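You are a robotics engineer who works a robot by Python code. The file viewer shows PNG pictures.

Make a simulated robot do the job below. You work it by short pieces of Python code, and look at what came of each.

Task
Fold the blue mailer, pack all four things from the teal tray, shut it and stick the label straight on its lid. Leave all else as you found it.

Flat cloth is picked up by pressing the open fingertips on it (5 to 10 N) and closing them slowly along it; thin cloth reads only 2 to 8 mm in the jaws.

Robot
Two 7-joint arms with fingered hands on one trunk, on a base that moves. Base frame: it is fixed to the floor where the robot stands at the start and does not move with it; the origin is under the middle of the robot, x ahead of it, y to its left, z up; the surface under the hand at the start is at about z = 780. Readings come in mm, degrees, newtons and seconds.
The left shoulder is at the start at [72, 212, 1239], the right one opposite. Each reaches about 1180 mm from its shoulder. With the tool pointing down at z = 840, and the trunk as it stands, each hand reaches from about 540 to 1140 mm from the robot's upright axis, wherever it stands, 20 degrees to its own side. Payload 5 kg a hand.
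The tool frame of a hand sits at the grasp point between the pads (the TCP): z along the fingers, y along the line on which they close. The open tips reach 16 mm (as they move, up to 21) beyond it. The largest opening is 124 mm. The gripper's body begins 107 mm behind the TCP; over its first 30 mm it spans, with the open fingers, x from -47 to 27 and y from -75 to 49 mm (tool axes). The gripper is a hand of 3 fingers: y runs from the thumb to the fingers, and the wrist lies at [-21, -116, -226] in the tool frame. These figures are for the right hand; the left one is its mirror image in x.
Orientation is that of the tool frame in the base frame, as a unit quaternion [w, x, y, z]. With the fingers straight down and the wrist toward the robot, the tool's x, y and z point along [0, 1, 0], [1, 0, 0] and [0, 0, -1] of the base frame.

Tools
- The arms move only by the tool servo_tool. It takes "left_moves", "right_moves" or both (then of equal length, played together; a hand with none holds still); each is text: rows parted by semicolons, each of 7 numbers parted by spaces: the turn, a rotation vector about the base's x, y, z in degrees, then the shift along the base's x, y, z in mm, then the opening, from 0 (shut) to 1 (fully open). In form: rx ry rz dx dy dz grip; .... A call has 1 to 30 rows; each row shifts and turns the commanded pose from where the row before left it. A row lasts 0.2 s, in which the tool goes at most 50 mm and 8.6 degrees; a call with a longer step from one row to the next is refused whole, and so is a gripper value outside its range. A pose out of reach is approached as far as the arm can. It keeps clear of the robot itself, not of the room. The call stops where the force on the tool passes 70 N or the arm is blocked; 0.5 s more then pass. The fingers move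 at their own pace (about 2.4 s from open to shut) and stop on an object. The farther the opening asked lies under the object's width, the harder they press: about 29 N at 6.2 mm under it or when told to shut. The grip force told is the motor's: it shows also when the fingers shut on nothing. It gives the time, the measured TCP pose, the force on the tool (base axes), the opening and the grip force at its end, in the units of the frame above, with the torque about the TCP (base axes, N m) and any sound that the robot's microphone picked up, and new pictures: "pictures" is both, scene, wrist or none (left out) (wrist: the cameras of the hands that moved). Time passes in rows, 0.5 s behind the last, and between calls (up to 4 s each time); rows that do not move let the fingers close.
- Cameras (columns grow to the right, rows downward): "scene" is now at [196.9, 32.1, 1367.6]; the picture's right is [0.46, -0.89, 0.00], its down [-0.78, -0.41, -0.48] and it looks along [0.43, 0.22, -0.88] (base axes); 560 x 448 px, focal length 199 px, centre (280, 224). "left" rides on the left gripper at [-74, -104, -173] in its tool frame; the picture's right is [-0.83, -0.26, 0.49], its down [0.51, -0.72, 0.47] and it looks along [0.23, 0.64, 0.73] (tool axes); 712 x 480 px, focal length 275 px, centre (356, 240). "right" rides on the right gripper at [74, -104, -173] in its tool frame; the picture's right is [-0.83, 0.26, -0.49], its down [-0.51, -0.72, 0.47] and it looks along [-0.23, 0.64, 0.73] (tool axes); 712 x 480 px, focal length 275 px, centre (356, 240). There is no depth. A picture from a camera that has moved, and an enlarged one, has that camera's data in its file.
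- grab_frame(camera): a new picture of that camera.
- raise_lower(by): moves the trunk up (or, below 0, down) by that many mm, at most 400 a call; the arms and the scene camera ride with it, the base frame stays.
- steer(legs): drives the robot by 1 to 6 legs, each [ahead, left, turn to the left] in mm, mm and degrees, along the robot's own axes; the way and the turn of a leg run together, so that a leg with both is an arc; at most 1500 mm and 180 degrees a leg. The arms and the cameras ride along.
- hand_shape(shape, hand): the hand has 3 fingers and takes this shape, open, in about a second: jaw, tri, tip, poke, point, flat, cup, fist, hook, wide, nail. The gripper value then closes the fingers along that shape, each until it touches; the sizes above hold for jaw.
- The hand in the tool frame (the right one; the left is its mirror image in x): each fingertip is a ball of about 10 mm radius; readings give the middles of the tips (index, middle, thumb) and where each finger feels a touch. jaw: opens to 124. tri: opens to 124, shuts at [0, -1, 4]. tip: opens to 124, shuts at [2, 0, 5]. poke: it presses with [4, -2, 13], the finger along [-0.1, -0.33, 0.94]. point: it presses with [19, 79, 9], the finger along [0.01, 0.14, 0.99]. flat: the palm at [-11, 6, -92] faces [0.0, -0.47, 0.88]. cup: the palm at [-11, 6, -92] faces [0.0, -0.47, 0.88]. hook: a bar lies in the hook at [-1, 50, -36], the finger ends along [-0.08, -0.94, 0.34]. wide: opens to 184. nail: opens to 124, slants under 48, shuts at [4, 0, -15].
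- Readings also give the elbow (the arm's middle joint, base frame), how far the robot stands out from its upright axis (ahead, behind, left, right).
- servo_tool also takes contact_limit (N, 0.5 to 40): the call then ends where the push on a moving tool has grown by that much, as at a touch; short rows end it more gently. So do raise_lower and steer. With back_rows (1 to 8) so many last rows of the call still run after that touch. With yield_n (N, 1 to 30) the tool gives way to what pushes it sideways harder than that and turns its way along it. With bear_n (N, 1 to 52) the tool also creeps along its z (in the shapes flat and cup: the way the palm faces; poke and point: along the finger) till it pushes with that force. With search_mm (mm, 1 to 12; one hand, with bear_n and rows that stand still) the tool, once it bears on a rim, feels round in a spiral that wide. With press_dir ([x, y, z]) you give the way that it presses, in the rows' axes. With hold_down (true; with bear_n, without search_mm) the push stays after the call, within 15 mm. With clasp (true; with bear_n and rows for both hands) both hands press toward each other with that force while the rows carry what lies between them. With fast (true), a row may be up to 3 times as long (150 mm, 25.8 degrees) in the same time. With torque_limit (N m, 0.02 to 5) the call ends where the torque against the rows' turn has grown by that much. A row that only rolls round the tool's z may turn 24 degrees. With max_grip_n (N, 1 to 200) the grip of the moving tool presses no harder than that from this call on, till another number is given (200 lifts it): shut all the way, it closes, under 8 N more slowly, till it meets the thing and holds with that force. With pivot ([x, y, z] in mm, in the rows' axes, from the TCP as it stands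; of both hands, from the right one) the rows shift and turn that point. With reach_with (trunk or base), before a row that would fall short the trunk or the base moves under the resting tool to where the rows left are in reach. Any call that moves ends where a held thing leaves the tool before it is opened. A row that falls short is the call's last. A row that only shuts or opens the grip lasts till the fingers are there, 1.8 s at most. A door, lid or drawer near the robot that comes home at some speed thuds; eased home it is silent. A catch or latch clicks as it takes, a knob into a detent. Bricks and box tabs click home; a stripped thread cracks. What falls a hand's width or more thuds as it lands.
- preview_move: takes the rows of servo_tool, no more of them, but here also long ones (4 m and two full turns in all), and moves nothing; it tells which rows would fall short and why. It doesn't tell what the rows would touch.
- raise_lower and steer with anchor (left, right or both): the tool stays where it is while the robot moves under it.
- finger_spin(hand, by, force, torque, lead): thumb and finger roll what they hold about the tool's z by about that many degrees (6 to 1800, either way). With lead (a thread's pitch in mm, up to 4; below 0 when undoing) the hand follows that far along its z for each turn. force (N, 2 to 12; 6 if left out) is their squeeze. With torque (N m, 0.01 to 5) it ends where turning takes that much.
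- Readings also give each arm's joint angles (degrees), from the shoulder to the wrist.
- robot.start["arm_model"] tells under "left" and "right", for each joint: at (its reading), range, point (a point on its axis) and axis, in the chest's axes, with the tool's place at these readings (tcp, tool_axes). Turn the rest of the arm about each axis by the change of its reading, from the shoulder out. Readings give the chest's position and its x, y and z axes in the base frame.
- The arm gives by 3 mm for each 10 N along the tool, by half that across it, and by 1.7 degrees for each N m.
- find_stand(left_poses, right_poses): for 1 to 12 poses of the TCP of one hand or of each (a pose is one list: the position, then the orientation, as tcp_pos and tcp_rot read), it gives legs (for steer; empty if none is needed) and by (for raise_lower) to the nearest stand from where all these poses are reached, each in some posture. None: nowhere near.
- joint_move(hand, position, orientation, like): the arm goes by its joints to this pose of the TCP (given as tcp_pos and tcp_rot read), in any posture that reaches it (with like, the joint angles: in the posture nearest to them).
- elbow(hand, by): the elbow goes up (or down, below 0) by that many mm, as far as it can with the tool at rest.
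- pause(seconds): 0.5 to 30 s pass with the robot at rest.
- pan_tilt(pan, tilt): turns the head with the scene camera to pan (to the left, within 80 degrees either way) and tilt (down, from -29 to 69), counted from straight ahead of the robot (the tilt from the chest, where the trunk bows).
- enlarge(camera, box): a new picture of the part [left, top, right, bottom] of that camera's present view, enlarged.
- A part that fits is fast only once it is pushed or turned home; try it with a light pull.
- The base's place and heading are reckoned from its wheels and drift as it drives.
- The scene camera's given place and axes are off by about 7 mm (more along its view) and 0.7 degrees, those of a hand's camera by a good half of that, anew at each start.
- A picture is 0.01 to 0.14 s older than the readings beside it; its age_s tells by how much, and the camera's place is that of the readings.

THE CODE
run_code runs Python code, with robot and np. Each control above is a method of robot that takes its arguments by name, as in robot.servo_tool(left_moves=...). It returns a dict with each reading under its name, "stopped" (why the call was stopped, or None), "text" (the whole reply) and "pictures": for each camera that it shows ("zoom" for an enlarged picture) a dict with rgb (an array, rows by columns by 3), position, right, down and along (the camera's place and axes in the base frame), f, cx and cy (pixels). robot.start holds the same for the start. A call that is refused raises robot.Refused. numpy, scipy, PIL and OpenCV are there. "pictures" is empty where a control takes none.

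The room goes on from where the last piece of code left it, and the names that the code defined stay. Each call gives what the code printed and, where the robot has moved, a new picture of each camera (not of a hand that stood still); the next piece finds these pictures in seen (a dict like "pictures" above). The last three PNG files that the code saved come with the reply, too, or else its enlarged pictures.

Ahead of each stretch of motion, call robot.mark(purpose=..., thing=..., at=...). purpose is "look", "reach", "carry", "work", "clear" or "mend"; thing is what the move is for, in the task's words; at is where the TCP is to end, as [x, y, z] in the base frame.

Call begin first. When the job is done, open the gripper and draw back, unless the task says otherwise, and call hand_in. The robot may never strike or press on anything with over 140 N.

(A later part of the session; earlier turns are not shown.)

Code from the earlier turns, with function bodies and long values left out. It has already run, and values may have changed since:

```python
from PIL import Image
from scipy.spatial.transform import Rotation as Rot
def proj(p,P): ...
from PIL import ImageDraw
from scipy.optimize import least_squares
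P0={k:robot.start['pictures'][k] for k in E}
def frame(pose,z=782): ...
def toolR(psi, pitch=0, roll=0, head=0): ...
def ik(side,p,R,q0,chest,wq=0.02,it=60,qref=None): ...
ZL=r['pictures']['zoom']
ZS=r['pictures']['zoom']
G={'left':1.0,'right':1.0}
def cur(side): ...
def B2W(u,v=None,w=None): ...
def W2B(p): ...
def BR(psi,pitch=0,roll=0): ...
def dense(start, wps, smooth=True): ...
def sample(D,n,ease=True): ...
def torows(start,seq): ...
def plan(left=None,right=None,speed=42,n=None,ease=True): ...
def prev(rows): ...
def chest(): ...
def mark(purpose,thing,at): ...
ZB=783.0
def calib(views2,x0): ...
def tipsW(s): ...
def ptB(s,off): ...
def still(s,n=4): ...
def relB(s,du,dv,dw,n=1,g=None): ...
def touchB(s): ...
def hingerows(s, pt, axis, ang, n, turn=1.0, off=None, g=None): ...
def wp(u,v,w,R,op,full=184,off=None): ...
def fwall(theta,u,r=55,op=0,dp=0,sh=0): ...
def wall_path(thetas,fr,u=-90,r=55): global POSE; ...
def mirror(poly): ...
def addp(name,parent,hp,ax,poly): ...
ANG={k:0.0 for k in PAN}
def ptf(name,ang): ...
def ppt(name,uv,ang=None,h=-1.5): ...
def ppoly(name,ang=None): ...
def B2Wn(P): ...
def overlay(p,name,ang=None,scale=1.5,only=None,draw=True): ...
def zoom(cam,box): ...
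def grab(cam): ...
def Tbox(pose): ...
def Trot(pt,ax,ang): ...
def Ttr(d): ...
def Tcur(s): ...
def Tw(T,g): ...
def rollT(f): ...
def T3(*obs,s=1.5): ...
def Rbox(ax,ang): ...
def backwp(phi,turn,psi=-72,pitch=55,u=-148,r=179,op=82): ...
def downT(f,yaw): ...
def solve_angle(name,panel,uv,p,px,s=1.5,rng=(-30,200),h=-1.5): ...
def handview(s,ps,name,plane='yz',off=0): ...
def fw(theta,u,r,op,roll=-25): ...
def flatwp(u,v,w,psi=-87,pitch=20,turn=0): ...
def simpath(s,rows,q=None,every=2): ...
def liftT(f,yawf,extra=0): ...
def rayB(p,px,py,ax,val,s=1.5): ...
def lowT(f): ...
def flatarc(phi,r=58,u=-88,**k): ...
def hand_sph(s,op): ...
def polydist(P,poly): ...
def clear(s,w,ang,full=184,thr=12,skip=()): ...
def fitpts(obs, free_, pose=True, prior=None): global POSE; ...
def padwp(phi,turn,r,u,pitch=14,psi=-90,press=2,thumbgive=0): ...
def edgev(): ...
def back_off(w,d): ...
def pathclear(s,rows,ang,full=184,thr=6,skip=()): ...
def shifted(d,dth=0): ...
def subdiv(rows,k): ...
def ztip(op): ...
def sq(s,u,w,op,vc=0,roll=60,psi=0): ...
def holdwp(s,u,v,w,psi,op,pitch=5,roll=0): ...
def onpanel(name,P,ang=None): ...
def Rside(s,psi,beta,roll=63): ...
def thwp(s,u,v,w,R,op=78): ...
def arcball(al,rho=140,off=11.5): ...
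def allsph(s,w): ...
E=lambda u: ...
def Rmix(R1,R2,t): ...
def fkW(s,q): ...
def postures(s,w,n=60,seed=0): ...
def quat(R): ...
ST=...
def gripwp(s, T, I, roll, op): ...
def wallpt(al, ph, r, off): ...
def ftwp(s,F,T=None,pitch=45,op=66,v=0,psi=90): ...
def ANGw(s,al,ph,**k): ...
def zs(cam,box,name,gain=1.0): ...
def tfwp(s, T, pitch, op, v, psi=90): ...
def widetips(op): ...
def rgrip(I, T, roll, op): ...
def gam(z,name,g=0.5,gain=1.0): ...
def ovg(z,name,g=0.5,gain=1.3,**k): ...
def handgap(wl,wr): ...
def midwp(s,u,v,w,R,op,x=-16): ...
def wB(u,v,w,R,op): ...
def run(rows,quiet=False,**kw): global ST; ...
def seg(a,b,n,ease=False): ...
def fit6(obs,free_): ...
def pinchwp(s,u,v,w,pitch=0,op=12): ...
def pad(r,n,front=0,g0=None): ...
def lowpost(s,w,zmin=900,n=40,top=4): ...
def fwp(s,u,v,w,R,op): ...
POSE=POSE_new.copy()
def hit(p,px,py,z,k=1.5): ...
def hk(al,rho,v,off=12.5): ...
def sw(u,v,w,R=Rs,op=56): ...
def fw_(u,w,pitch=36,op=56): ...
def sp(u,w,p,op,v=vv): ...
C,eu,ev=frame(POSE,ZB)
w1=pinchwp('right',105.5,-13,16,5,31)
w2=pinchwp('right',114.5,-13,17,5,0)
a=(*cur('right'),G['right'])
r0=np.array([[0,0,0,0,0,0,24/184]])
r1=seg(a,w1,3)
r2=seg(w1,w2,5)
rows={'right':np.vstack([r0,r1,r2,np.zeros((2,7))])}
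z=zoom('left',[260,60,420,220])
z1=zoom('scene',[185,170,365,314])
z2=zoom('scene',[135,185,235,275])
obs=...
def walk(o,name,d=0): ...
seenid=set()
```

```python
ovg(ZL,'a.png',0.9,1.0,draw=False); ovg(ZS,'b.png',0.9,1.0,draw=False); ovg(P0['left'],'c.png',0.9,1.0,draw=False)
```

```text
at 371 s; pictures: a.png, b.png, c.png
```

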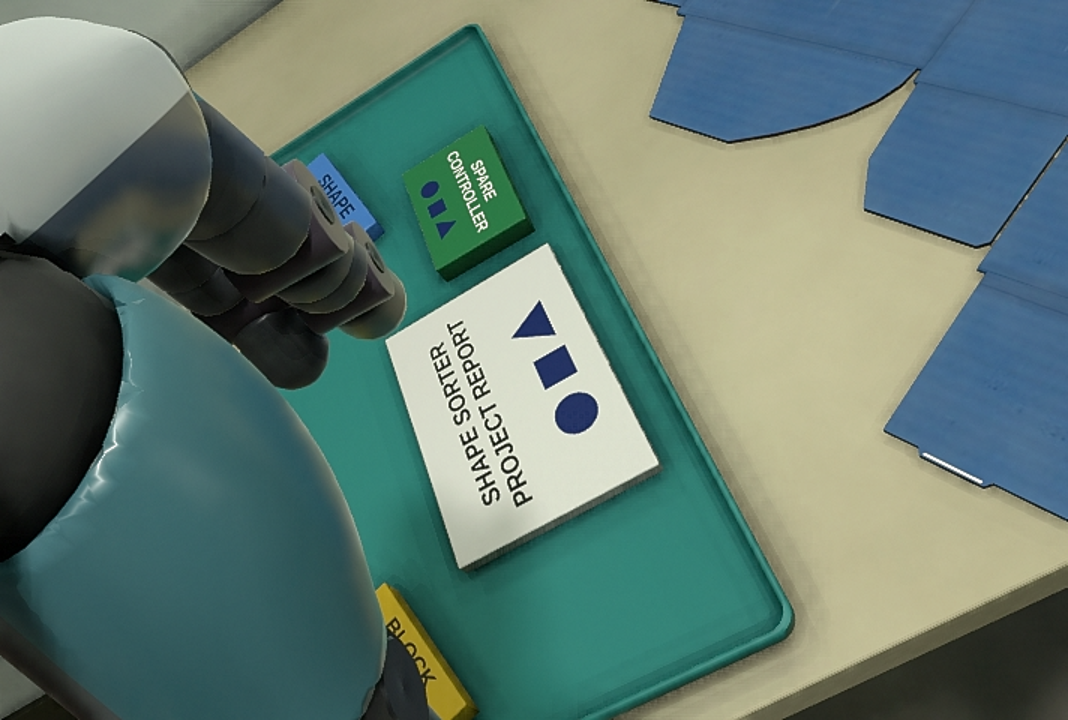

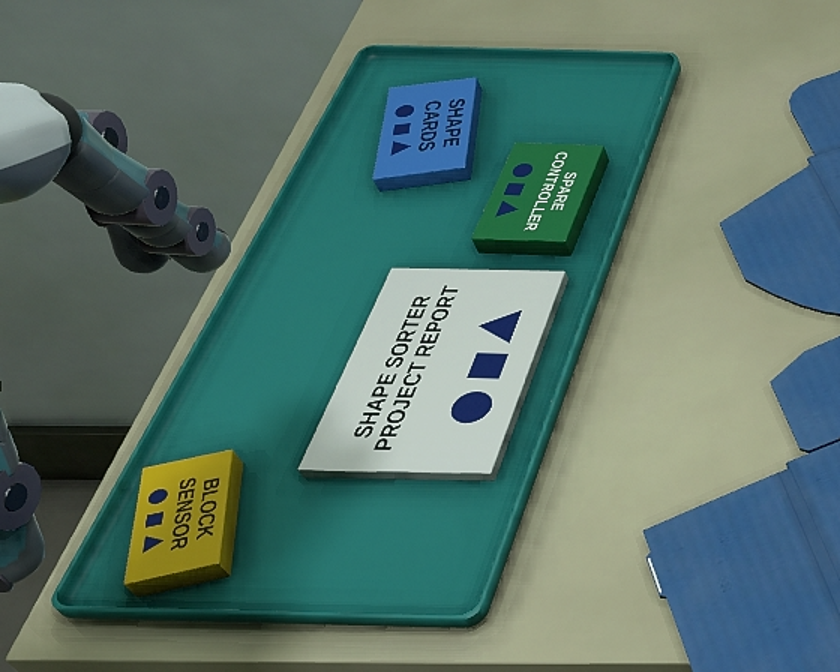

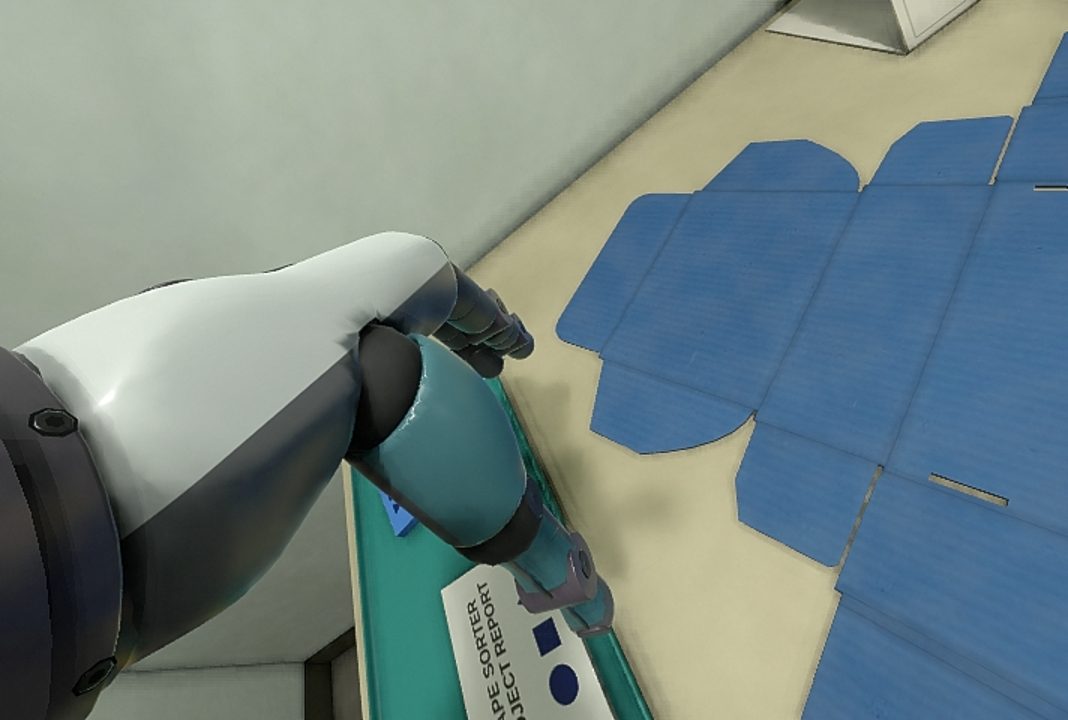

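```python
def boxpts(b,z0):
    x,y,yaw,L,W,H=b; c,s=np.cos(np.radians(yaw)),np.sin(np.radians(yaw)); out={}
    for nm,(a,bb) in dict(FL=(1,1),FR=(1,-1),NR=(-1,-1),NL=(-1,1)).items():
        P=np.array([x+a*L/2*c-bb*W/2*s,y+a*L/2*s+bb*W/2*c]); out[nm+'t']=np.r_[P,z0+H]; out[nm+'b']=np.r_[P,z0]
    return out
OB={'report':[(ZS,dict(FLt=(390,268),FRt=(568,272),NRt=(494,473),NLt=(300,469),NRb=(495,480),NLb=(302,477))),(ZL,dict(FRt=(549,243),NRt=(660,465),NLt=(461,568),FLt=(386,341),NRb=(661,473),NLb=(463,574)))],
 'controller':[(ZS,dict(FLt=(513,144),FRt=(603,145),NRt=(569,240),NLt=(473,238),FRb=(609,160),NRb=(574,256),NLb=(478,254))),(ZL,dict(FRt=(486,127),NRt=(529,218),NLt=(438,268),FLt=(402,177),NRb=(534,230),NLb=(445,281)))],
 'cards':[(ZS,dict(FLt=(388,88),FRt=(477,78),NRt=(466,167),NLt=(373,180),FRb=(482,89),NRb=(471,178),NLb=(378,191))),(ZL,dict(FRt=(323,155),NRt=(378,222),NRb=(383,232)))],
 'sensor':[(ZS,dict(FLt=(143,467),FRt=(233,450),NRt=(221,567),NLt=(124,585),FRb=(243,460),NRb=(231,576),NLb=(135,595))),(ZL,dict(FRt=(388,584),NRb=(476,708)))]}
I0={'report':[447,538,0,148,105,8],'controller':[588,533,0,85,55,20],'cards':[630,632,10,90,57,15],'sensor':[328,622,10,75,48,18]}
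def fitbox(ob,b0,z0=783,freez=False):
    def f(x):
        P=boxpts(x[:6],x[6] if freez else z0); r=[]
        for p,d in ob:
            for k,uv in d.items(): r+=list((proj(p,P[k])-np.array(uv)/1.5)*np.linalg.norm(P[k]-p['position'])/p['f'])
        return np.r_[r,(x[6]-z0)*.01]
    s=least_squares(f,np.r_[b0,z0]); return s.x,np.abs(s.fun).max()
IT={}
for k in OB:
    x,e=fitbox(OB[k],I0[k]); print(k,x.round(1),round(e,1)); IT[k]=x[:6]
    print('   free z',fitbox(OB[k],I0[k],freez=True)[0].round(1))
    for ob in OB[k]:
        if len(ob[1])>4: print('   one view',fitbox([ob],I0[k])[0].round(1))
for p,pts in ((ZS,[(370,46),(680,56),(484,622),(55,612)]),(z2,[(335,46),(628,52),(445,588)])):
    print([hit(p,*q,795).round(0)[:2] for q in pts])
print('report corner now',hit(z2,457,445,791).round(1),'was',hit(ZS,494,473,791).round(1))
print('cards corner now',hit(z2,437,73,798).round(1),'was',hit(ZS,477,78,798).round(1))
```

```text
report [435.1 532.7   6.7 141.7 105.8  16.1 783. ] 10.5
   free z [417.  517.5   7.4 137.5  99.3   5.3 819.7]
   one view [443.5 544.6   7.5 146.8 107.3   6.1 783. ]
   one view [439.2 528.7   7.2 147.4 105.    5.3 783. ]
controller [573.3 532.1   7.5  81.1  57.4  17.3 783. ] 10.2
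   free z [549.2 517.2   7.2  79.   55.3  10.4 814.7]
   one view [578.9 540.9   7.5  83.1  58.8  13.5 783. ]
   one view [574.8 525.2   6.1  81.   58.   11.1 783. ]
cards [622.9 636.1  20.4  86.8  61.2  11.4 783. ] 11.2
   free z [593.1 611.2  19.8  83.3  54.5   8.1 816.5]
   one view [626.3 641.   20.5  87.2  56.9  10.1 783. ]
sensor [322.5 626.3  23.6  73.5  48.5  14.1 783. ] 12.4
   free z [299.8 589.4  24.8  69.5  43.2   9.1 833. ]
   one view [325.  631.1  24.9  76.1  45.8  10.8 783. ]
[array([695., 715.]), array([716., 501.]), array([288., 443.]), array([261., 661.])]
[array([692., 702.]), array([720., 491.]), array([286., 432.])]
report corner now [377.  467.8 791. ] was [376.5 479.8 791. ]
cards corner now [673.2 614.3 798. ] was [671.5 625.1 798. ]
at 371 s; pictures: none, as the robot has not moved
```

```python
def crop(p,cx,cy,r=30,k=6,g=0.7):
    cx/=1.5; cy/=1.5; x0,y0=int(cx-r),int(cy-r)
    im=Image.fromarray(np.clip(255*1.15*(p['rgb']/255.)**g,0,255).astype(np.uint8)).crop((x0,y0,x0+2*r,y0+2*r)).resize((2*r*k,2*r*k),Image.BICUBIC); return im,x0,y0
def vmarks(p,im,x0,y0,X,k=6,hs=(0,5,10,15,20)):
    d=ImageDraw.Draw(im)
    for h in hs:
        uv=(proj(p,X-np.array([0,0,h]))-[x0,y0])*k; d.ellipse([uv[0]-2,uv[1]-2,uv[0]+2,uv[1]+2],fill=(255,0,0))
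T=Image.new('RGB',(1440,720))
for i,(p,px,py,z) in enumerate([(ZL,660,465,790),(ZL,461,568,790),(ZL,529,218,796),(ZL,438,268,796),(ZS,494,473,790),(ZS,569,240,796),(ZS,466,167,794),(ZS,221,567,794)]):
    im,x0,y0=crop(p,px,py); vmarks(p,im,x0,y0,hit(p,px,py,z)); T.paste(im,(360*(i%4),360*(i//4)))
T.save('a.png')
```

```text
at 371 s; pictures: a.png
```

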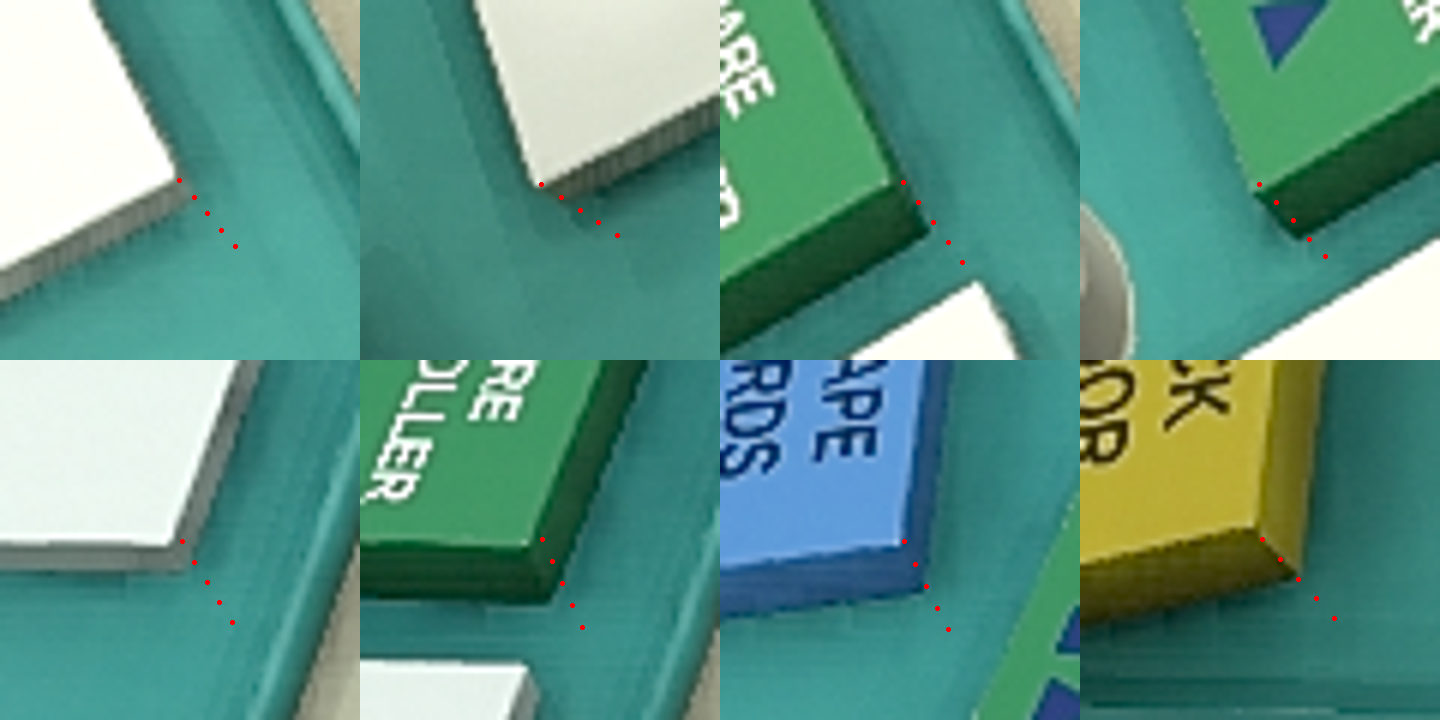

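```python
def Rlid(th): return Rot.from_rotvec(np.radians(th)*frame(POSE,ZB)[1]).as_matrix()
def flapwp(s,ga,th,r=112,d=48,rho=0,op=0,lag=0):
    # pinch on the lid flap, thumb on its outer face; ga flap angle, th lid angle from upright
    m=1 if s=='right' else -1
    H=B2W(0,76.3,76.2); P=B2W(m*(109.5+d*np.cos(np.radians(ga))),76.3-d*np.sin(np.radians(ga)),76.2+r)
    R=BR(m*(180-ga-lag),0,-m*rho); Q=Rlid(th); R=Q@R; P=H+Q@(P-H)
    return (P-R@np.array([0,0,4.]),R,op/184)
P_save=POSE.copy(); C,eu,ev=frame(POSE,ZB)
print('z axis at rho 30:',(flapwp('right',0,0,rho=30)[1][:,2]@np.array([eu,ev,[0,0,1]]).T).round(2))
for du,dv in ((0,30),(0,70),(60,50)):
    POSE[:]=P_save; POSE[:2]+=du*eu[:2]+dv*ev[:2]
    print('shift',du,dv)
    for s in ('right','left'):
        q=np.array(ST[s+'_joint angles'],float)
        for ga,th in ((95,50),(95,0),(60,0),(30,0),(0,0)):
            w=flapwp(s,ga,th); q,e,pts=ik(s,w[0],w[1],q,chest(),it=200)
            print('  ',s,ga,th,q.round().astype(int).tolist(),round(e,1),'elb',pts[3].round().astype(int).tolist())
POSE[:]=P_save
```

```text
z axis at rho 30: [-0.5   0.   -0.87]
shift 0 30
   right 95 50 [37, 41, -56, 123, 15, -42, -29] 0.0 elb [76, -469, 1010]
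   right 95 0 [67, 33, -59, 97, 81, -71, -34] 0.0 elb [247, -386, 1123]
   right 60 0 [73, 29, -62, 84, 98, -87, -72] 0.0 elb [276, -351, 1151]
   right 30 0 [81, 23, -71, 72, 104, -102, -101] 0.0 elb [308, -302, 1193]
   right 0 0 [89, 17, -84, 63, 105, -111, -131] 0.1 elb [331, -244, 1244]
   left 95 50 [20, 61, -35, 123, 44, -24, -52] 0.0 elb [-200, 625, 1107]
   left 95 0 [60, 50, -48, 98, 93, -75, -50] 0.1 elb [8, 594, 1146]
   left 60 0 [69, 45, -54, 84, 102, -95, -85] 0.0 elb [62, 570, 1165]
   left 30 0 [79, 40, -67, 74, 104, -108, -113] 0.0 elb [117, 544, 1204]
   left 0 0 [88, 35, -82, 69, 101, -115, -142] 0.0 elb [163, 513, 1250]
shift 0 70
   right 95 50 [40, 39, -56, 119, 20, -40, -32] 0.0 elb [98, -455, 1014]
   right 95 0 [70, 30, -60, 90, 83, -71, -38] 0.0 elb [262, -365, 1134]
   right 60 0 [76, 26, -63, 76, 99, -88, -76] 0.0 elb [291, -324, 1163]
   right 30 0 [84, 20, -72, 62, 104, -103, -106] 0.0 elb [319, -268, 1208]
   right 0 0 [91, 12, -86, 51, 104, -112, -138] 0.1 elb [335, -201, 1255]
   left 95 50 [25, 58, -37, 118, 50, -25, -58] 0.1 elb [-172, 616, 1095]
   left 95 0 [63, 46, -49, 90, 92, -76, -53] 0.0 elb [38, 576, 1145]
   left 60 0 [72, 41, -56, 76, 101, -96, -88] 0.0 elb [93, 548, 1171]
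   left 30 0 [82, 36, -69, 65, 103, -109, -118] 0.0 elb [147, 517, 1215]
   left 0 0 [91, 30, -86, 58, 100, -115, -148] 0.1 elb [191, 479, 1262]
shift 60 50
   right 95 50 [36, 47, -53, 122, 23, -36, -34] 0.0 elb [69, -510, 1041]
   right 95 0 [70, 38, -60, 95, 87, -70, -40] 0.0 elb [242, -422, 1147]
   right 60 0 [75, 33, -63, 81, 102, -88, -78] 0.0 elb [273, -381, 1169]
   right 30 0 [83, 27, -73, 69, 106, -103, -107] 0.0 elb [307, -329, 1208]
   right 0 0 [91, 20, -86, 60, 104, -112, -137] 0.1 elb [331, -270, 1254]
   left 95 50 [25, 53, -39, 122, 37, -31, -48] 0.0 elb [-161, 589, 1058]
   left 95 0 [62, 43, -49, 95, 88, -75, -46] 0.0 elb [49, 558, 1129]
   left 60 0 [70, 39, -55, 82, 100, -94, -82] 0.0 elb [100, 534, 1156]
   left 30 0 [80, 34, -68, 71, 103, -107, -111] 0.0 elb [152, 505, 1201]
   left 0 0 [89, 28, -82, 63, 101, -115, -141] 0.1 elb [196, 467, 1248]
at 371 s; pictures: none, as the robot has not moved
```

```python
def WRl(yaw,pitch=0,roll=0): return toolR(yaw,pitch,roll,0)
IT['report'][:]=[441,530,7.3,148,105,6]; IT['controller'][:]=[577,527,7,82,58,13]; IT['cards'][:]=[627,630,20.5,88,57,11]; IT['sensor'][:]=[325,620,24.5,76,46,12]
pL,RL=cur('left'); pR,RR=cur('right'); C,eu,ev=frame(POSE,ZB)
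hov=(np.array([441,530,850.]),WRl(7.3),166/184)
wl=[(pL+[0,0,75],RL,G['left']),(pL+[0,0,125]-15*eu,RL,G['left']),wB(-235,10,135,BR(-48),140),hov]
mark('reach','report on the teal tray',hov[0])
rl=plan(left=wl,speed=30)['left']; print(len(rl))
sh=60*eu+55*ev
r1=np.array([[0,0,0,0,0,0,G['right']]]*5)
r2=seg((pR,RR,0),(pR+sh,RR,0),7,ease=True)
r3=np.array([[0,0,0,0,0,0,38/184]])
a=(pR+sh,RR,38/184); park=(pR+sh+130*eu-20*ev+[0,0,190],BR(100,5),38/184)
r4=torows((a[0],a[1]),sample(dense(a,[(a[0]+[0,0,70],RR,38/184),(a[0]+[0,0,115]+15*eu,RR,38/184),park]),9,True))
rr=np.vstack([r1,r2,r3,r4]); n=len(rr)
rl=plan(left=wl,n=n-2)['left']; rl=pad(rl,n)
print(rl.round(1)[:10]); print(np.abs(rr[:,3:6]).max())
pathclear('left',rl,ANG,thr=10); simpath('left',rl,every=4); simpath('right',rr,every=4)
rows={'left':rl,'right':rr}; prev(rows)
```

```text
24
[[ 0.   0.   0.   0.   0.  21.   0.6]
 [ 0.   0.   0.   0.   0.  35.   0.6]
 [ 0.   0.   0.  -0.7  4.6 34.4  0.6]
 [ 0.   0.   0.  -1.6 10.3 34.6  0.6]
 [ 0.1  0.2  6.   0.3 18.8 -0.4  0.6]
 [ 0.1  0.2  6.   0.3 18.8 -0.4  0.6]
 [ 0.1  0.2  6.   0.3 18.8 -0.4  0.7]
 [ 0.1  0.2  6.   0.3 18.8 -0.4  0.7]
 [ 0.1  0.2  6.   0.3 18.8 -0.4  0.7]
 [ 0.1  0.2  6.1  0.3 19.3 -0.4  0.7]]
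33.0
  row 8 [(10, 'Mdip', 'fL'), (10, 'Mpip', 'fL')]
  row 9 [(-1, 'Mdip', 'fL'), (0, 'Mpip', 'fL'), (5, 'Mtip', 'fL')]
  row 10 [(-11, 'Mdip', 'fL'), (-10, 'Mpip', 'fL'), (-5, 'Mtip', 'fL'), (10, 'Idip', 'fL')]
  row 11 [(-7, 'Idip', 'fL'), (-3, 'Ipip', 'fL'), (-1, 'Itip', 'fL'), (6, 'Mdip', 'fL')]
  row 12 [(7, 'Ipip', 'fL'), (8, 'Idip', 'fL')]
0 [46, 48, -49, 98, 88, -67, -63] 0.0 elb [-45, 576, 1079] wr [356, 390, 1040]
4 [49, 55, -45, 105, 92, -69, -53] 0.0 elb [-59, 612, 1126] wr [342, 423, 1144]
8 [43, 63, -41, 108, 86, -58, -35] 0.0 elb [-116, 643, 1158] wr [298, 484, 1143]
12 [39, 66, -39, 106, 73, -50, -11] 0.0 elb [-142, 654, 1174] wr [279, 521, 1131]
16 [39, 62, -38, 100, 54, -50, 15] 0.0 elb [-126, 637, 1142] wr [302, 533, 1095]
20 [39, 57, -36, 95, 44, -53, 28] 0.1 elb [-110, 621, 1117] wr [323, 536, 1076]
21 [39, 57, -36, 95, 44, -53, 28] 0.1 elb [-110, 621, 1117] wr [323, 536, 1076]
0 [53, 36, -61, 96, 82, -58, -50] 0.0 elb [171, -421, 1051] wr [428, -62, 1017]
4 [53, 36, -61, 96, 82, -58, -50] 0.0 elb [171, -421, 1051] wr [428, -62, 1017]
8 [54, 37, -59, 91, 87, -60, -56] 0.0 elb [177, -425, 1061] wr [467, -93, 1017]
12 [55, 37, -58, 87, 89, -62, -60] 0.0 elb [182, -426, 1066] wr [492, -113, 1017]
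16 [60, 41, -56, 96, 92, -68, -52] 0.0 elb [197, -455, 1110] wr [494, -127, 1132]
20 [63, 50, -52, 97, 103, -78, -64] 0.0 elb [178, -512, 1155] wr [511, -224, 1199]
21 [63, 51, -51, 97, 105, -80, -66] 0.0 elb [176, -518, 1161] wr [513, -235, 1207]
22 rows: every row is in reach
left fingertips at the last pose, as now bent (base frame): [[504.0, 532.0, 833.0], [500.0, 557.0, 833.0], [374.0, 525.0, 840.0]]
right fingertips at the last pose, as now bent (base frame): [[437.0, -102.0, 993.0], [459.0, -93.0, 993.0], [452.0, -121.0, 993.0]]
at 371 s; pictures: scene
```

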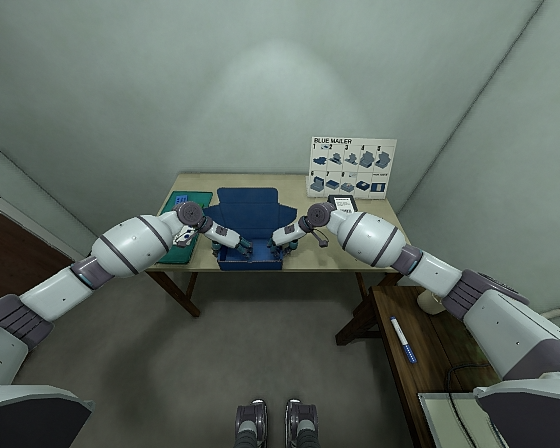

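```python
wl=[(pL+[0,0,75],RL,G['left']),(pL+[0,0,122]-15*eu,RL,G['left']),wB(-275,0,135,BR(-48),140),hov]
rl=pad(plan(left=wl,n=n-1)['left'],n)
pathclear('left',rl,ANG,thr=10)
rows={'left':rl,'right':rr}
run(rows)
POSE[:2]+=sh[:2]
z1=zoom('scene',[195,160,375,304]); ovg(z1,'a.png',0.7,1.2,draw=True)
z2=zoom('scene',[135,185,235,275]); ovg(z2,'b.png',0.8,1.1,draw=False)
```

```text
row 10 [(8, 'Mdip', 'fL')]
t 376.2 stopped: None
  left [437.  534.  841.3] box [-330.1  112.2   58.3] F [0.4, -0.7, -0.4] T [0.01, 0.01, 0.01] open 165.5 0.1 q [41, 58, -38, 94, 47, -54, 27] elb [-108, 622, 1120]
  right [ 449.3 -113.3  993.9] box [311.2  22.9 210.9] F [0.2, 0.1, -0.3] T [-0.02, 0.01, 0.01] open 37.6 0.1 q [63, 51, -51, 97, 105, -79, -66] elb [176, -519, 1159]
   | left_fingertips: [[-8.3, 91.9, -9.8], [15.7, 92.4, -9.5], [0.3, -94.9, -11.1]]
   | right_fingertips: [[8.7, 28.7, 5.0], [-14.7, 29.8, 4.5], [0.2, -29.8, 3.9]]
   | left joints allow a turn about the tool's z of: [180.0, -150.0]
   | right joints allow a turn about the tool's z of: [210.0, -130.0]
at 376 s; pictures: scene, right, left, a.png, b.png
```

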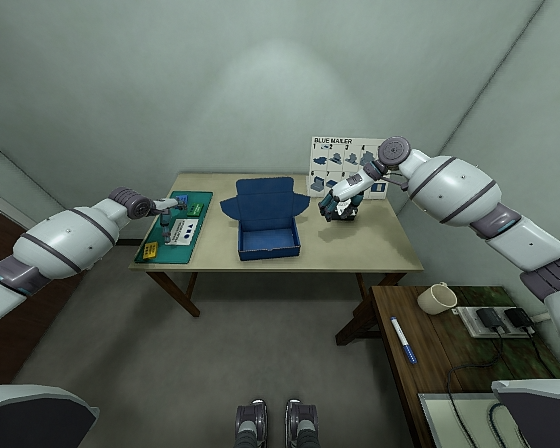

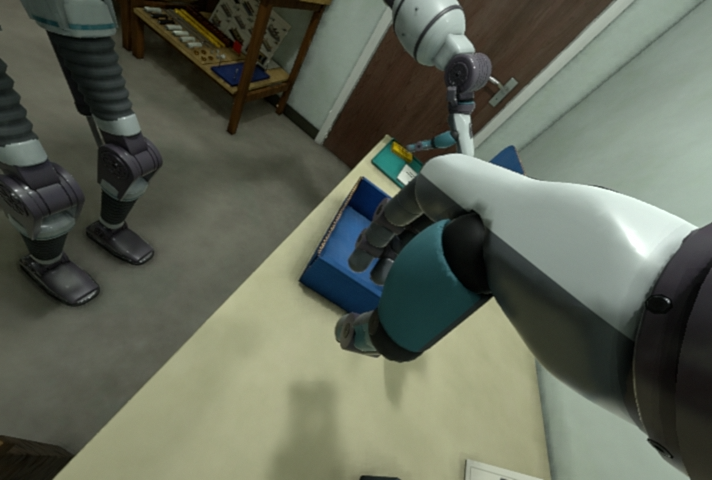

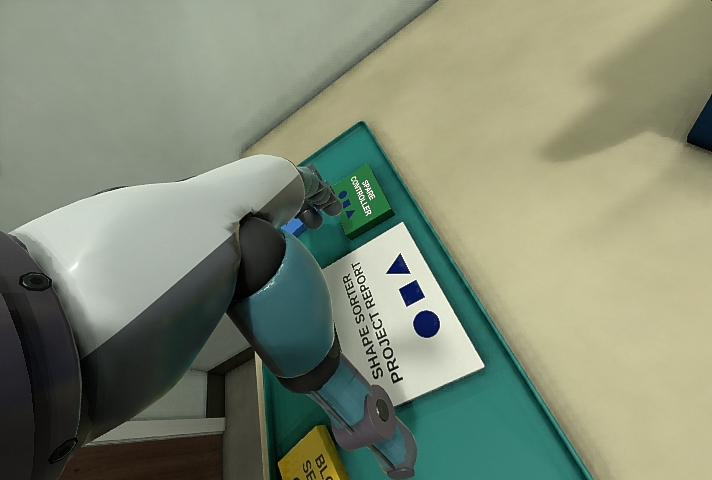

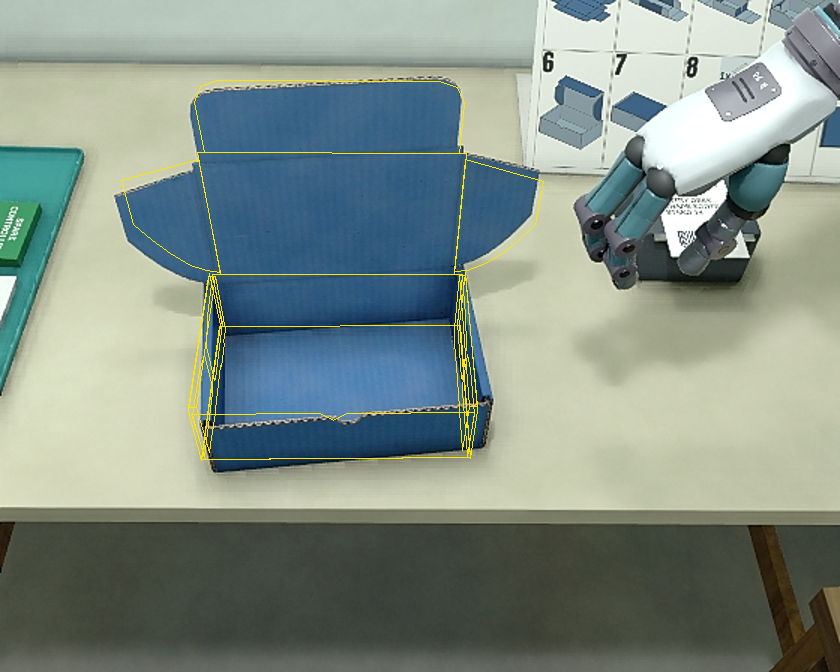

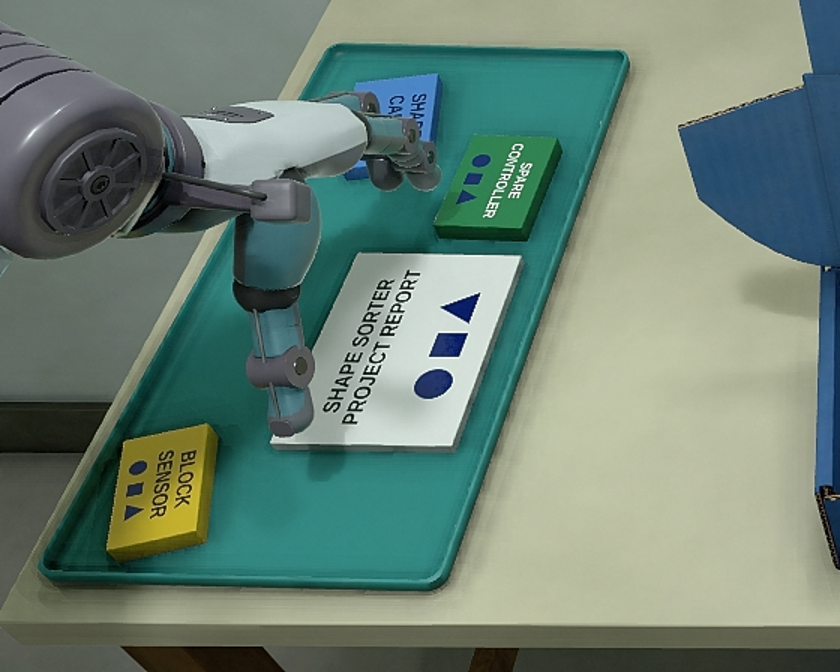

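```python
z3=zoom('scene',[225,205,310,273]); ovg(z3,'a.png',0.7,1.2,draw=False)
zl=zoom('left',[270,150,530,420]); ovg(zl,'b.png',0.9,1.0,draw=False)
print(zl['rgb'].shape)
```

```text
(480, 712, 3)
at 376 s; pictures: a.png, b.png
```

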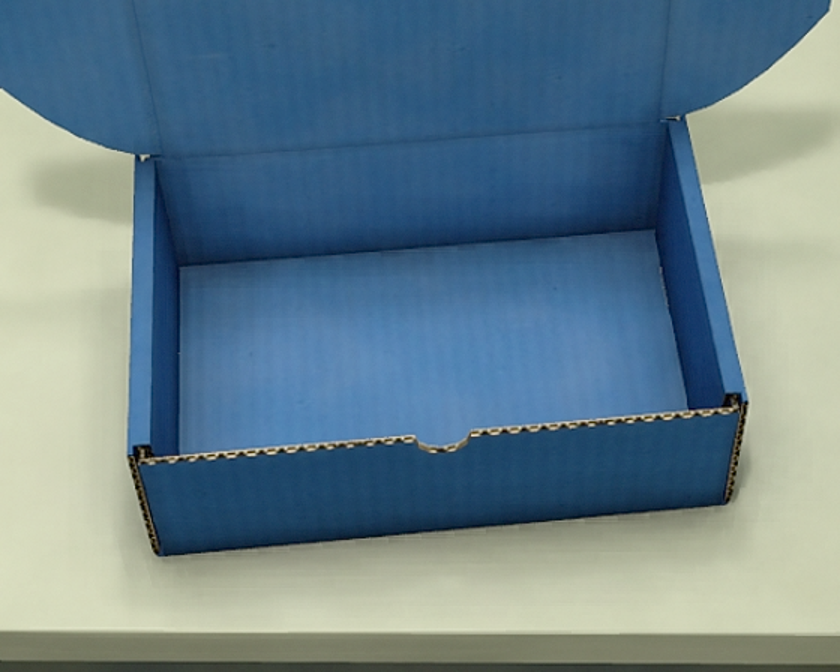

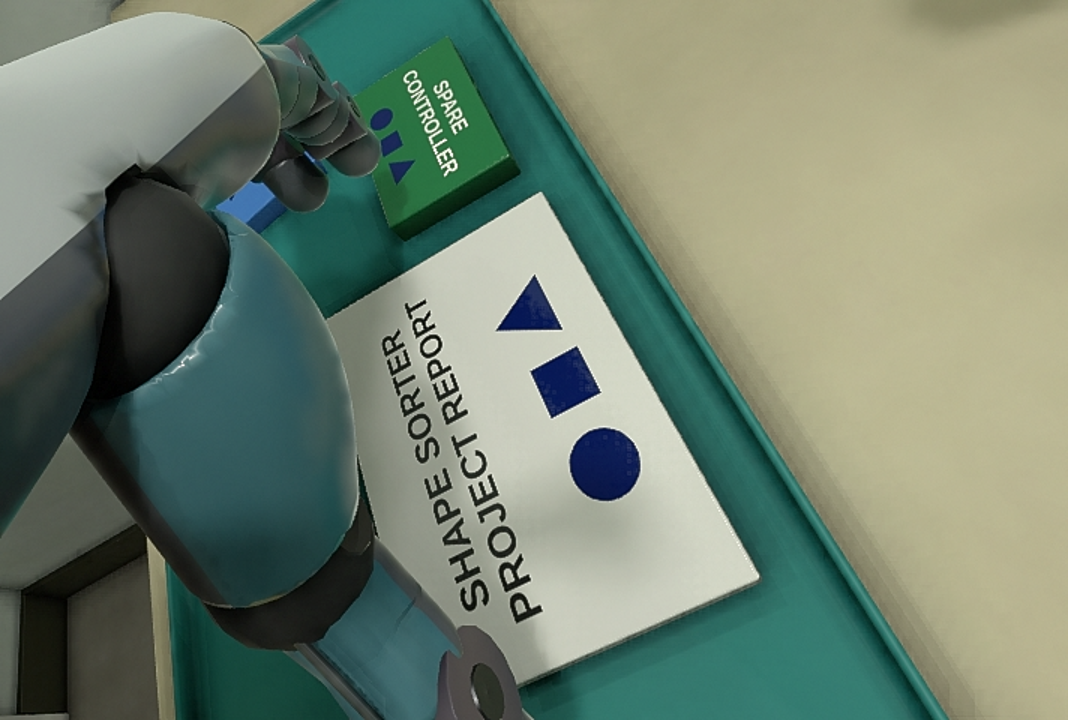

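```python
obs=[(z3,140,461,'F',(-117.3,-153.8)),(z3,164,553,'F',(-117.3,-76.3)),(z3,738,410,'F',(117.3,-153.8)),(z3,724,502,'F',(117.3,-76.3)),(z3,443,449,'F',(0,-143)),(z3,160,157,'lid',(-109.5,154)),(z3,660,122,'lid',(109.5,154)),(z1,539,170,'fR',(177.6,272)),(z1,115,195,'fL',(-177.6,272))]
fitpts(obs,['F','B'])
OB2={'report':[(z2,dict(FLt=(356,253),FRt=(521,256),NRt=(454,445),NLt=(271,442),NRb=(457,451),NLb=(275,449))),(zl,dict(FRt=(541,192),NRt=(759,576)))],
 'controller':[(z2,dict(FLt=(472,137),FRt=(556,137),NRt=(522,226),NLt=(433,225),FRb=(562,151),NRb=(528,240),NLb=(439,239))),(zl,dict(FRt=(448,37),NRt=(511,154),NLt=(391,225),NRb=(520,174),NLb=(404,240)))],
 'sensor':[(z2,dict(FLt=(123,440),FRt=(208,424),NRt=(196,533),NLt=(106,551),FRb=(218,434),NRb=(207,542),NLb=(118,561)))],
 'cards':[(z2,dict(FLt=(356,83),FRt=(437,73),FRb=(442,84),NLt=(343,170),NLb=(348,180)))]}
for k in OB2:
    x,e=fitbox(OB2[k],IT[k]); print(k,x.round(1),round(e,1))
    if len(OB2[k])>1: print('   free z',fitbox(OB2[k],IT[k],freez=True)[0].round(1))
    for ob in OB2[k]:
        if len(ob[1])>4: print('   one view',fitbox([ob],IT[k])[0].round(1))
for z in (787,789,791,793):
    a=hit(zl,541,192,z); b=hit(zl,759,576,z); c=hit(zl,329,318,z); d=hit(zl,520,685,z)
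    print(z,a.round(1),b.round(1),'len',np.linalg.norm(a-b).round(1),'yaw',np.degrees(np.arctan2(*(a-b)[1::-1])).round(1),np.degrees(np.arctan2(*(c-a)[1::-1])).round(1))
```

```text
pose [441.3 134.6  14.5] {'F': 86.9, 'B': 90.2} res [0.  0.8 0.3 2.3 0.  2.2 0.5 0.7 1.1]
report [442.7 532.6   7.7 146.4 105.3   7.4 783. ] 1.5
   free z [442.  531.9   7.8 146.2 104.8   6.5 785. ]
   one view [443.6 533.3   8.  146.8 105.4   6.5 783. ]
controller [579.6 530.    7.   83.3  57.8  12.9 783. ] 1.5
   free z [579.1 529.7   7.   83.2  57.6  12.8 783.7]
   one view [580.  530.4   7.3  83.4  57.9  12.9 783. ]
   one view [578.8 529.2   6.2  82.6  57.1  13.  783. ]
sensor [324.4 617.7  25.   75.5  45.   11.7 783. ] 1.3
   one view [324.4 617.7  25.   75.5  45.   11.7 783. ]
cards [626.8 627.6  20.9  88.3  54.8  10.1 783. ] 0.4
   one view [626.8 627.6  20.9  88.3  54.8  10.1 783. ]
787 [524.2 490.8 787. ] [376.5 471.  787. ] len 148.9 yaw 7.6 97.2
789 [522.6 490.5 789. ] [376.3 470.8 789. ] len 147.6 yaw 7.6 97.2
791 [521.1 490.2 791. ] [376.1 470.7 791. ] len 146.4 yaw 7.6 97.2
793 [519.6 489.9 793. ] [375.8 470.6 793. ] len 145.1 yaw 7.6 97.2
at 376 s; pictures: none, as the robot has not moved
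```

```python
IT['report'][:]=[442.5,532.3,7.6,147,105,6.5]; IT['controller'][:]=[579.3,529.8,7,83,57.5,13]; IT['cards'][:]=[626.3,627.2,20.7,88,56,10.5]; IT['sensor'][:]=[323.8,617,25,75.5,45.5,12]
def itwp(k,along,left,z,op,turn=0,pitch=0):
    x,y,yaw=IT[k][:3]; c,s=np.cos(np.radians(yaw)),np.sin(np.radians(yaw))
    return (np.array([x+along*c-left*s,y+along*s+left*c,z]),WRl(yaw+turn,pitch),op/184)
def initem(k,P):
    x,y,yaw=IT[k][:3]; c,s=np.cos(np.radians(yaw)),np.sin(np.radians(yaw)); d=np.atleast_2d(P)-[x,y,783]
    return np.c_[d[:,0]*c+d[:,1]*s,-d[:,0]*s+d[:,1]*c,d[:,2]].round(1)
w=itwp('report',-2,-2,802,156,pitch=-0.4)
mark('reach','report',w[0]-[0,0,15])
rows=plan(left=[w],n=4); rows['left'][:,6]=156/184
run(rows,quiet=True)
print(initem('report',tipsW('left')), ST['left_fingertips'], cur('left')[0])
zl=zoom('left',[270,150,530,420]); ovg(zl,'b.png',0.9,1.0,draw=False)
z2=zoom('scene',[160,195,210,250]); ovg(z2,'a.png',0.8,1.1,draw=False)
```

```text
[[ 85.  -12.5  23.4]
 [ 86.2  13.1  24. ]
 [-87.3  -3.7  26.7]] [[-9.3, 85.4, -5.7], [16.3, 86.7, -6.3], [0.3, -86.9, -7.0]] [442.5 528.7 801.7]
at 377 s; pictures: scene, left, b.png, a.png
```

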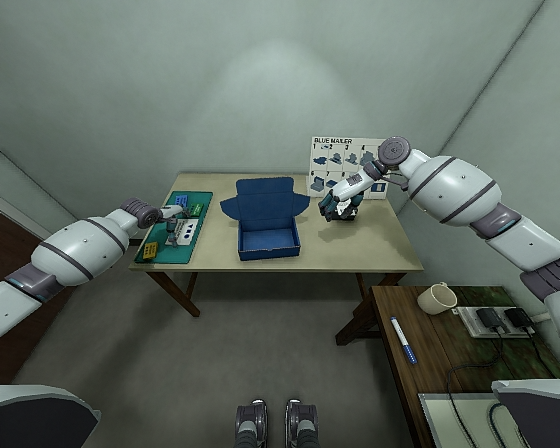

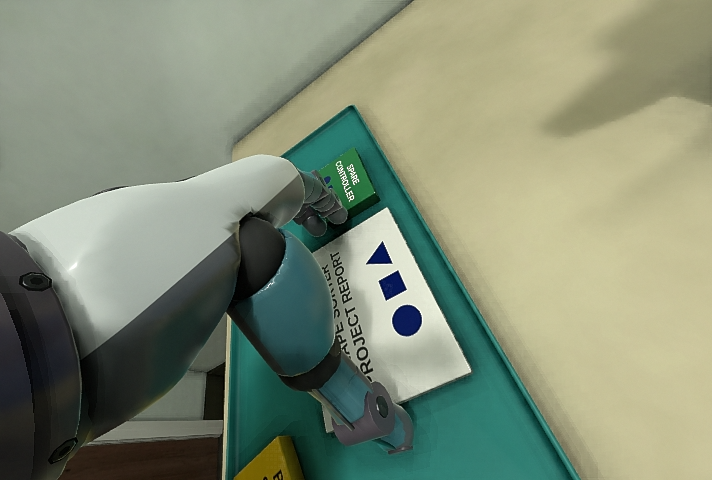

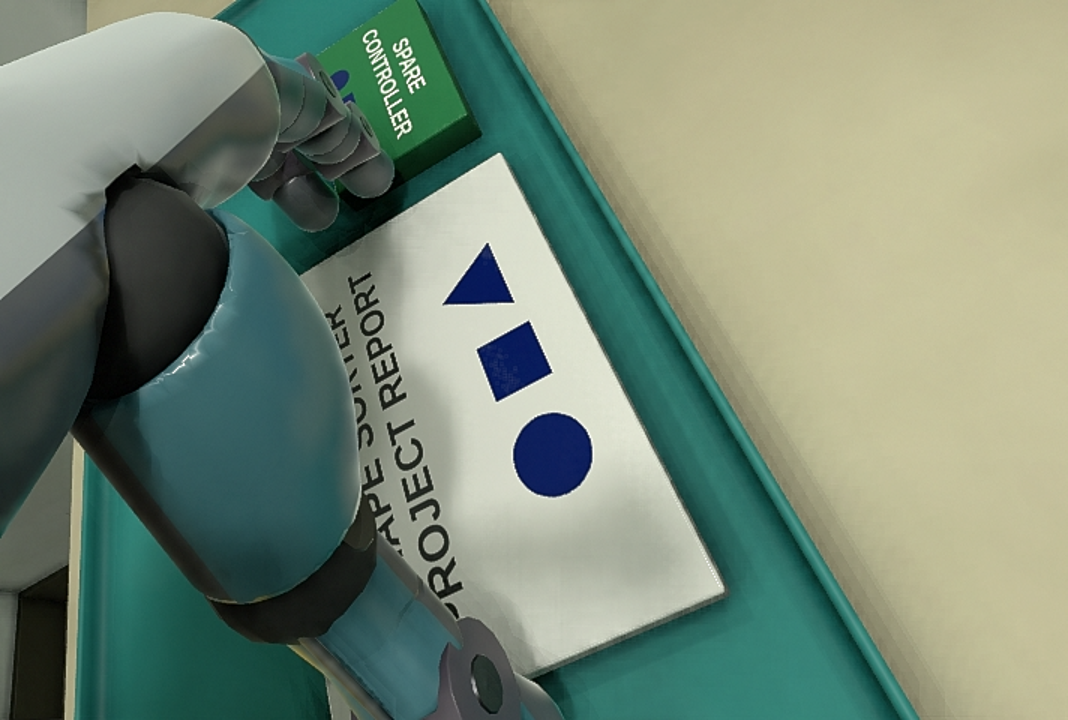

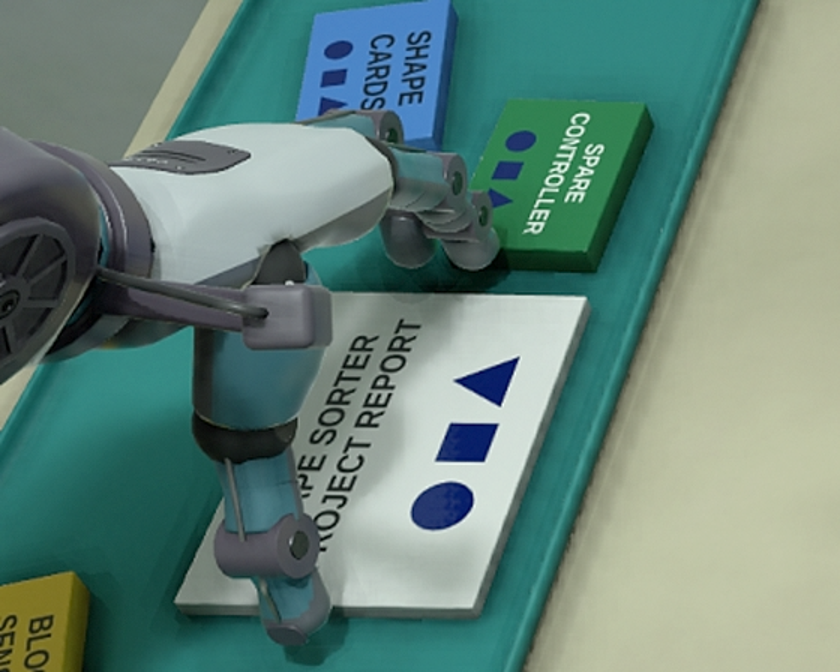

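```python
p,R=cur('left'); R2=R@Rot.from_euler('x',-0.9,degrees=True).as_matrix()
r=np.vstack([seg((p,R,G['left']),(p+[-0.5,0,-8],R2,G['left']),2),still('left',4)['left']])
run({'left':r},bear_n=5)
print(initem('report',tipsW('left')))
t=ST['left_touch']; p,R=cur('left'); print([None if x is None else initem('report',p+R@np.array(x)) for x in t])
z2=zoom('scene',[160,195,210,250]); ovg(z2,'a.png',0.8,1.1,draw=False)
```

```text
t 379.2 stopped: None
  left [442.4 530.3 795.9] box [-382.9  100.    12.9] F [1.8, 1.2, 5.1] T [0.02, -0.46, 0.01] open 156.2 0.2 q [37, 55, -38, 92, 40, -48, 30] elb [-112, 614, 1095]
  right [ 449.1 -113.5  993.7] box [242.1 -54.4 210.7] F [-0.1, 0.4, 0.4] T [0.0, -0.01, 0.01] open 37.6 0.1 q [63, 51, -51, 97, 105, -79, -66] elb [176, -519, 1159]
   | left_mean force: [-0.14, 0.07, 4.79]
   | left_fingertips: [[-8.0, 89.5, -7.3], [15.6, 88.3, -4.5], [-0.4, -89.4, -7.1]]
   | left_touch: [[-12.4, 96.8, 0.2], -, -]
   | right_mean force: [-0.03, -0.09, 0.02]
   | right_fingertips: [[8.7, 28.7, 5.0], [-14.7, 29.8, 4.5], [0.2, -29.8, 3.9]]
   | left joints allow a turn about the tool's z of: [180.0, -110.0]
[[ 89.   -9.5  22.4]
 [ 87.7  14.1  19.5]
 [-89.9  -2.8  17.9]]
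[array([[ 96.5, -13.9,  15. ]]), None, None]
at 379 s; pictures: scene, left, a.png
```

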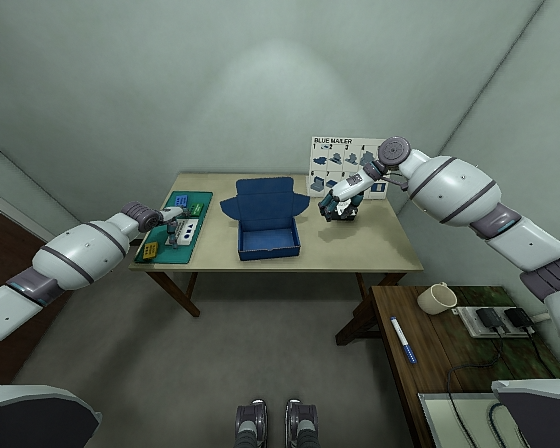

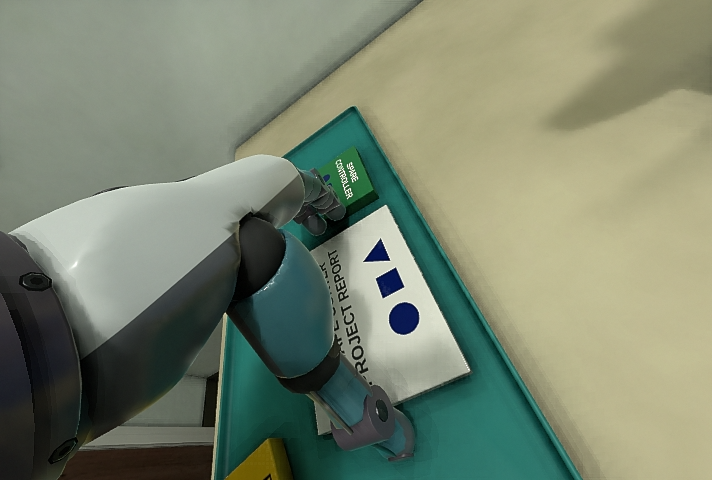

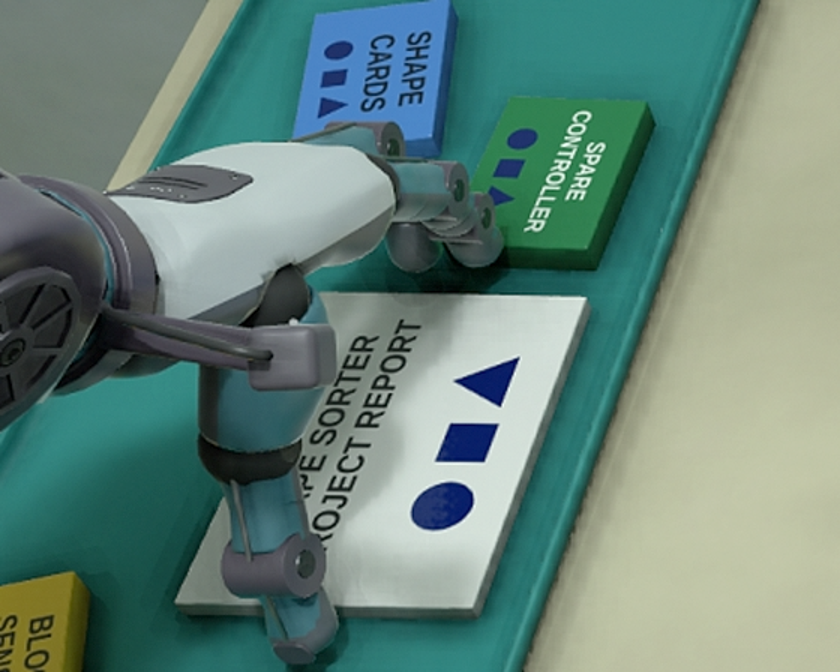

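```python
c,s=np.cos(np.radians(7.6)),np.sin(np.radians(7.6))
r=np.vstack([[[0,0,0,-2.2*c,-2.2*s,0,156/184]]*2,still('left',6)['left']])
run({'left':r},bear_n=5)
def tch(k,s='left'):
    print(initem(k,tipsW(s))); t=ST[s+'_touch']; p,R=cur(s); print([None if x is None else initem(k,p+R@np.array(x))[0].tolist() for x in t])
tch('report')
z2=zoom('scene',[160,195,210,250]); ovg(z2,'a.png',0.8,1.1,draw=False)
```

```text
t 381.2 stopped: None
  left [437.  529.7 788.7] box [-383.7   94.7    5.7] F [-1.2, -0.2, 4.5] T [0.08, -0.32, 0.03] open 156.7 0.2 q [36, 55, -38, 91, 40, -48, 30] elb [-111, 609, 1093]
  right [ 448.9 -113.4  994.1] box [242.  -54.6 211.1] F [-0.2, -0.7, 0.3] T [0.02, 0.0, 0.04] open 37.6 0.0 q [63, 51, -51, 97, 105, -79, -66] elb [176, -519, 1159]
   | left_mean force: [-0.08, 0.02, 1.22]
   | left_fingertips: [[-8.4, 86.8, -7.1], [15.9, 88.0, -5.5], [-0.4, -89.4, -7.1]]
   | left_touch: [-, [12.4, 92.8, 5.1], [-0.1, -88.9, 3.1]]
   | right_mean force: [-0.17, 0.2, 0.15]
   | right_fingertips: [[8.7, 28.7, 5.0], [-14.7, 29.8, 4.5], [0.2, -29.8, 3.9]]
   | left joints allow a turn about the tool's z of: [180.0, -110.0]
[[ 80.9  -9.7  14. ]
 [ 82.   14.6  12.4]
 [-95.3  -2.8  11.5]]
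[None, [87.0, 11.1, 1.9], [-94.6, -2.5, 1.3]]
at 381 s; pictures: scene, left, a.png
```

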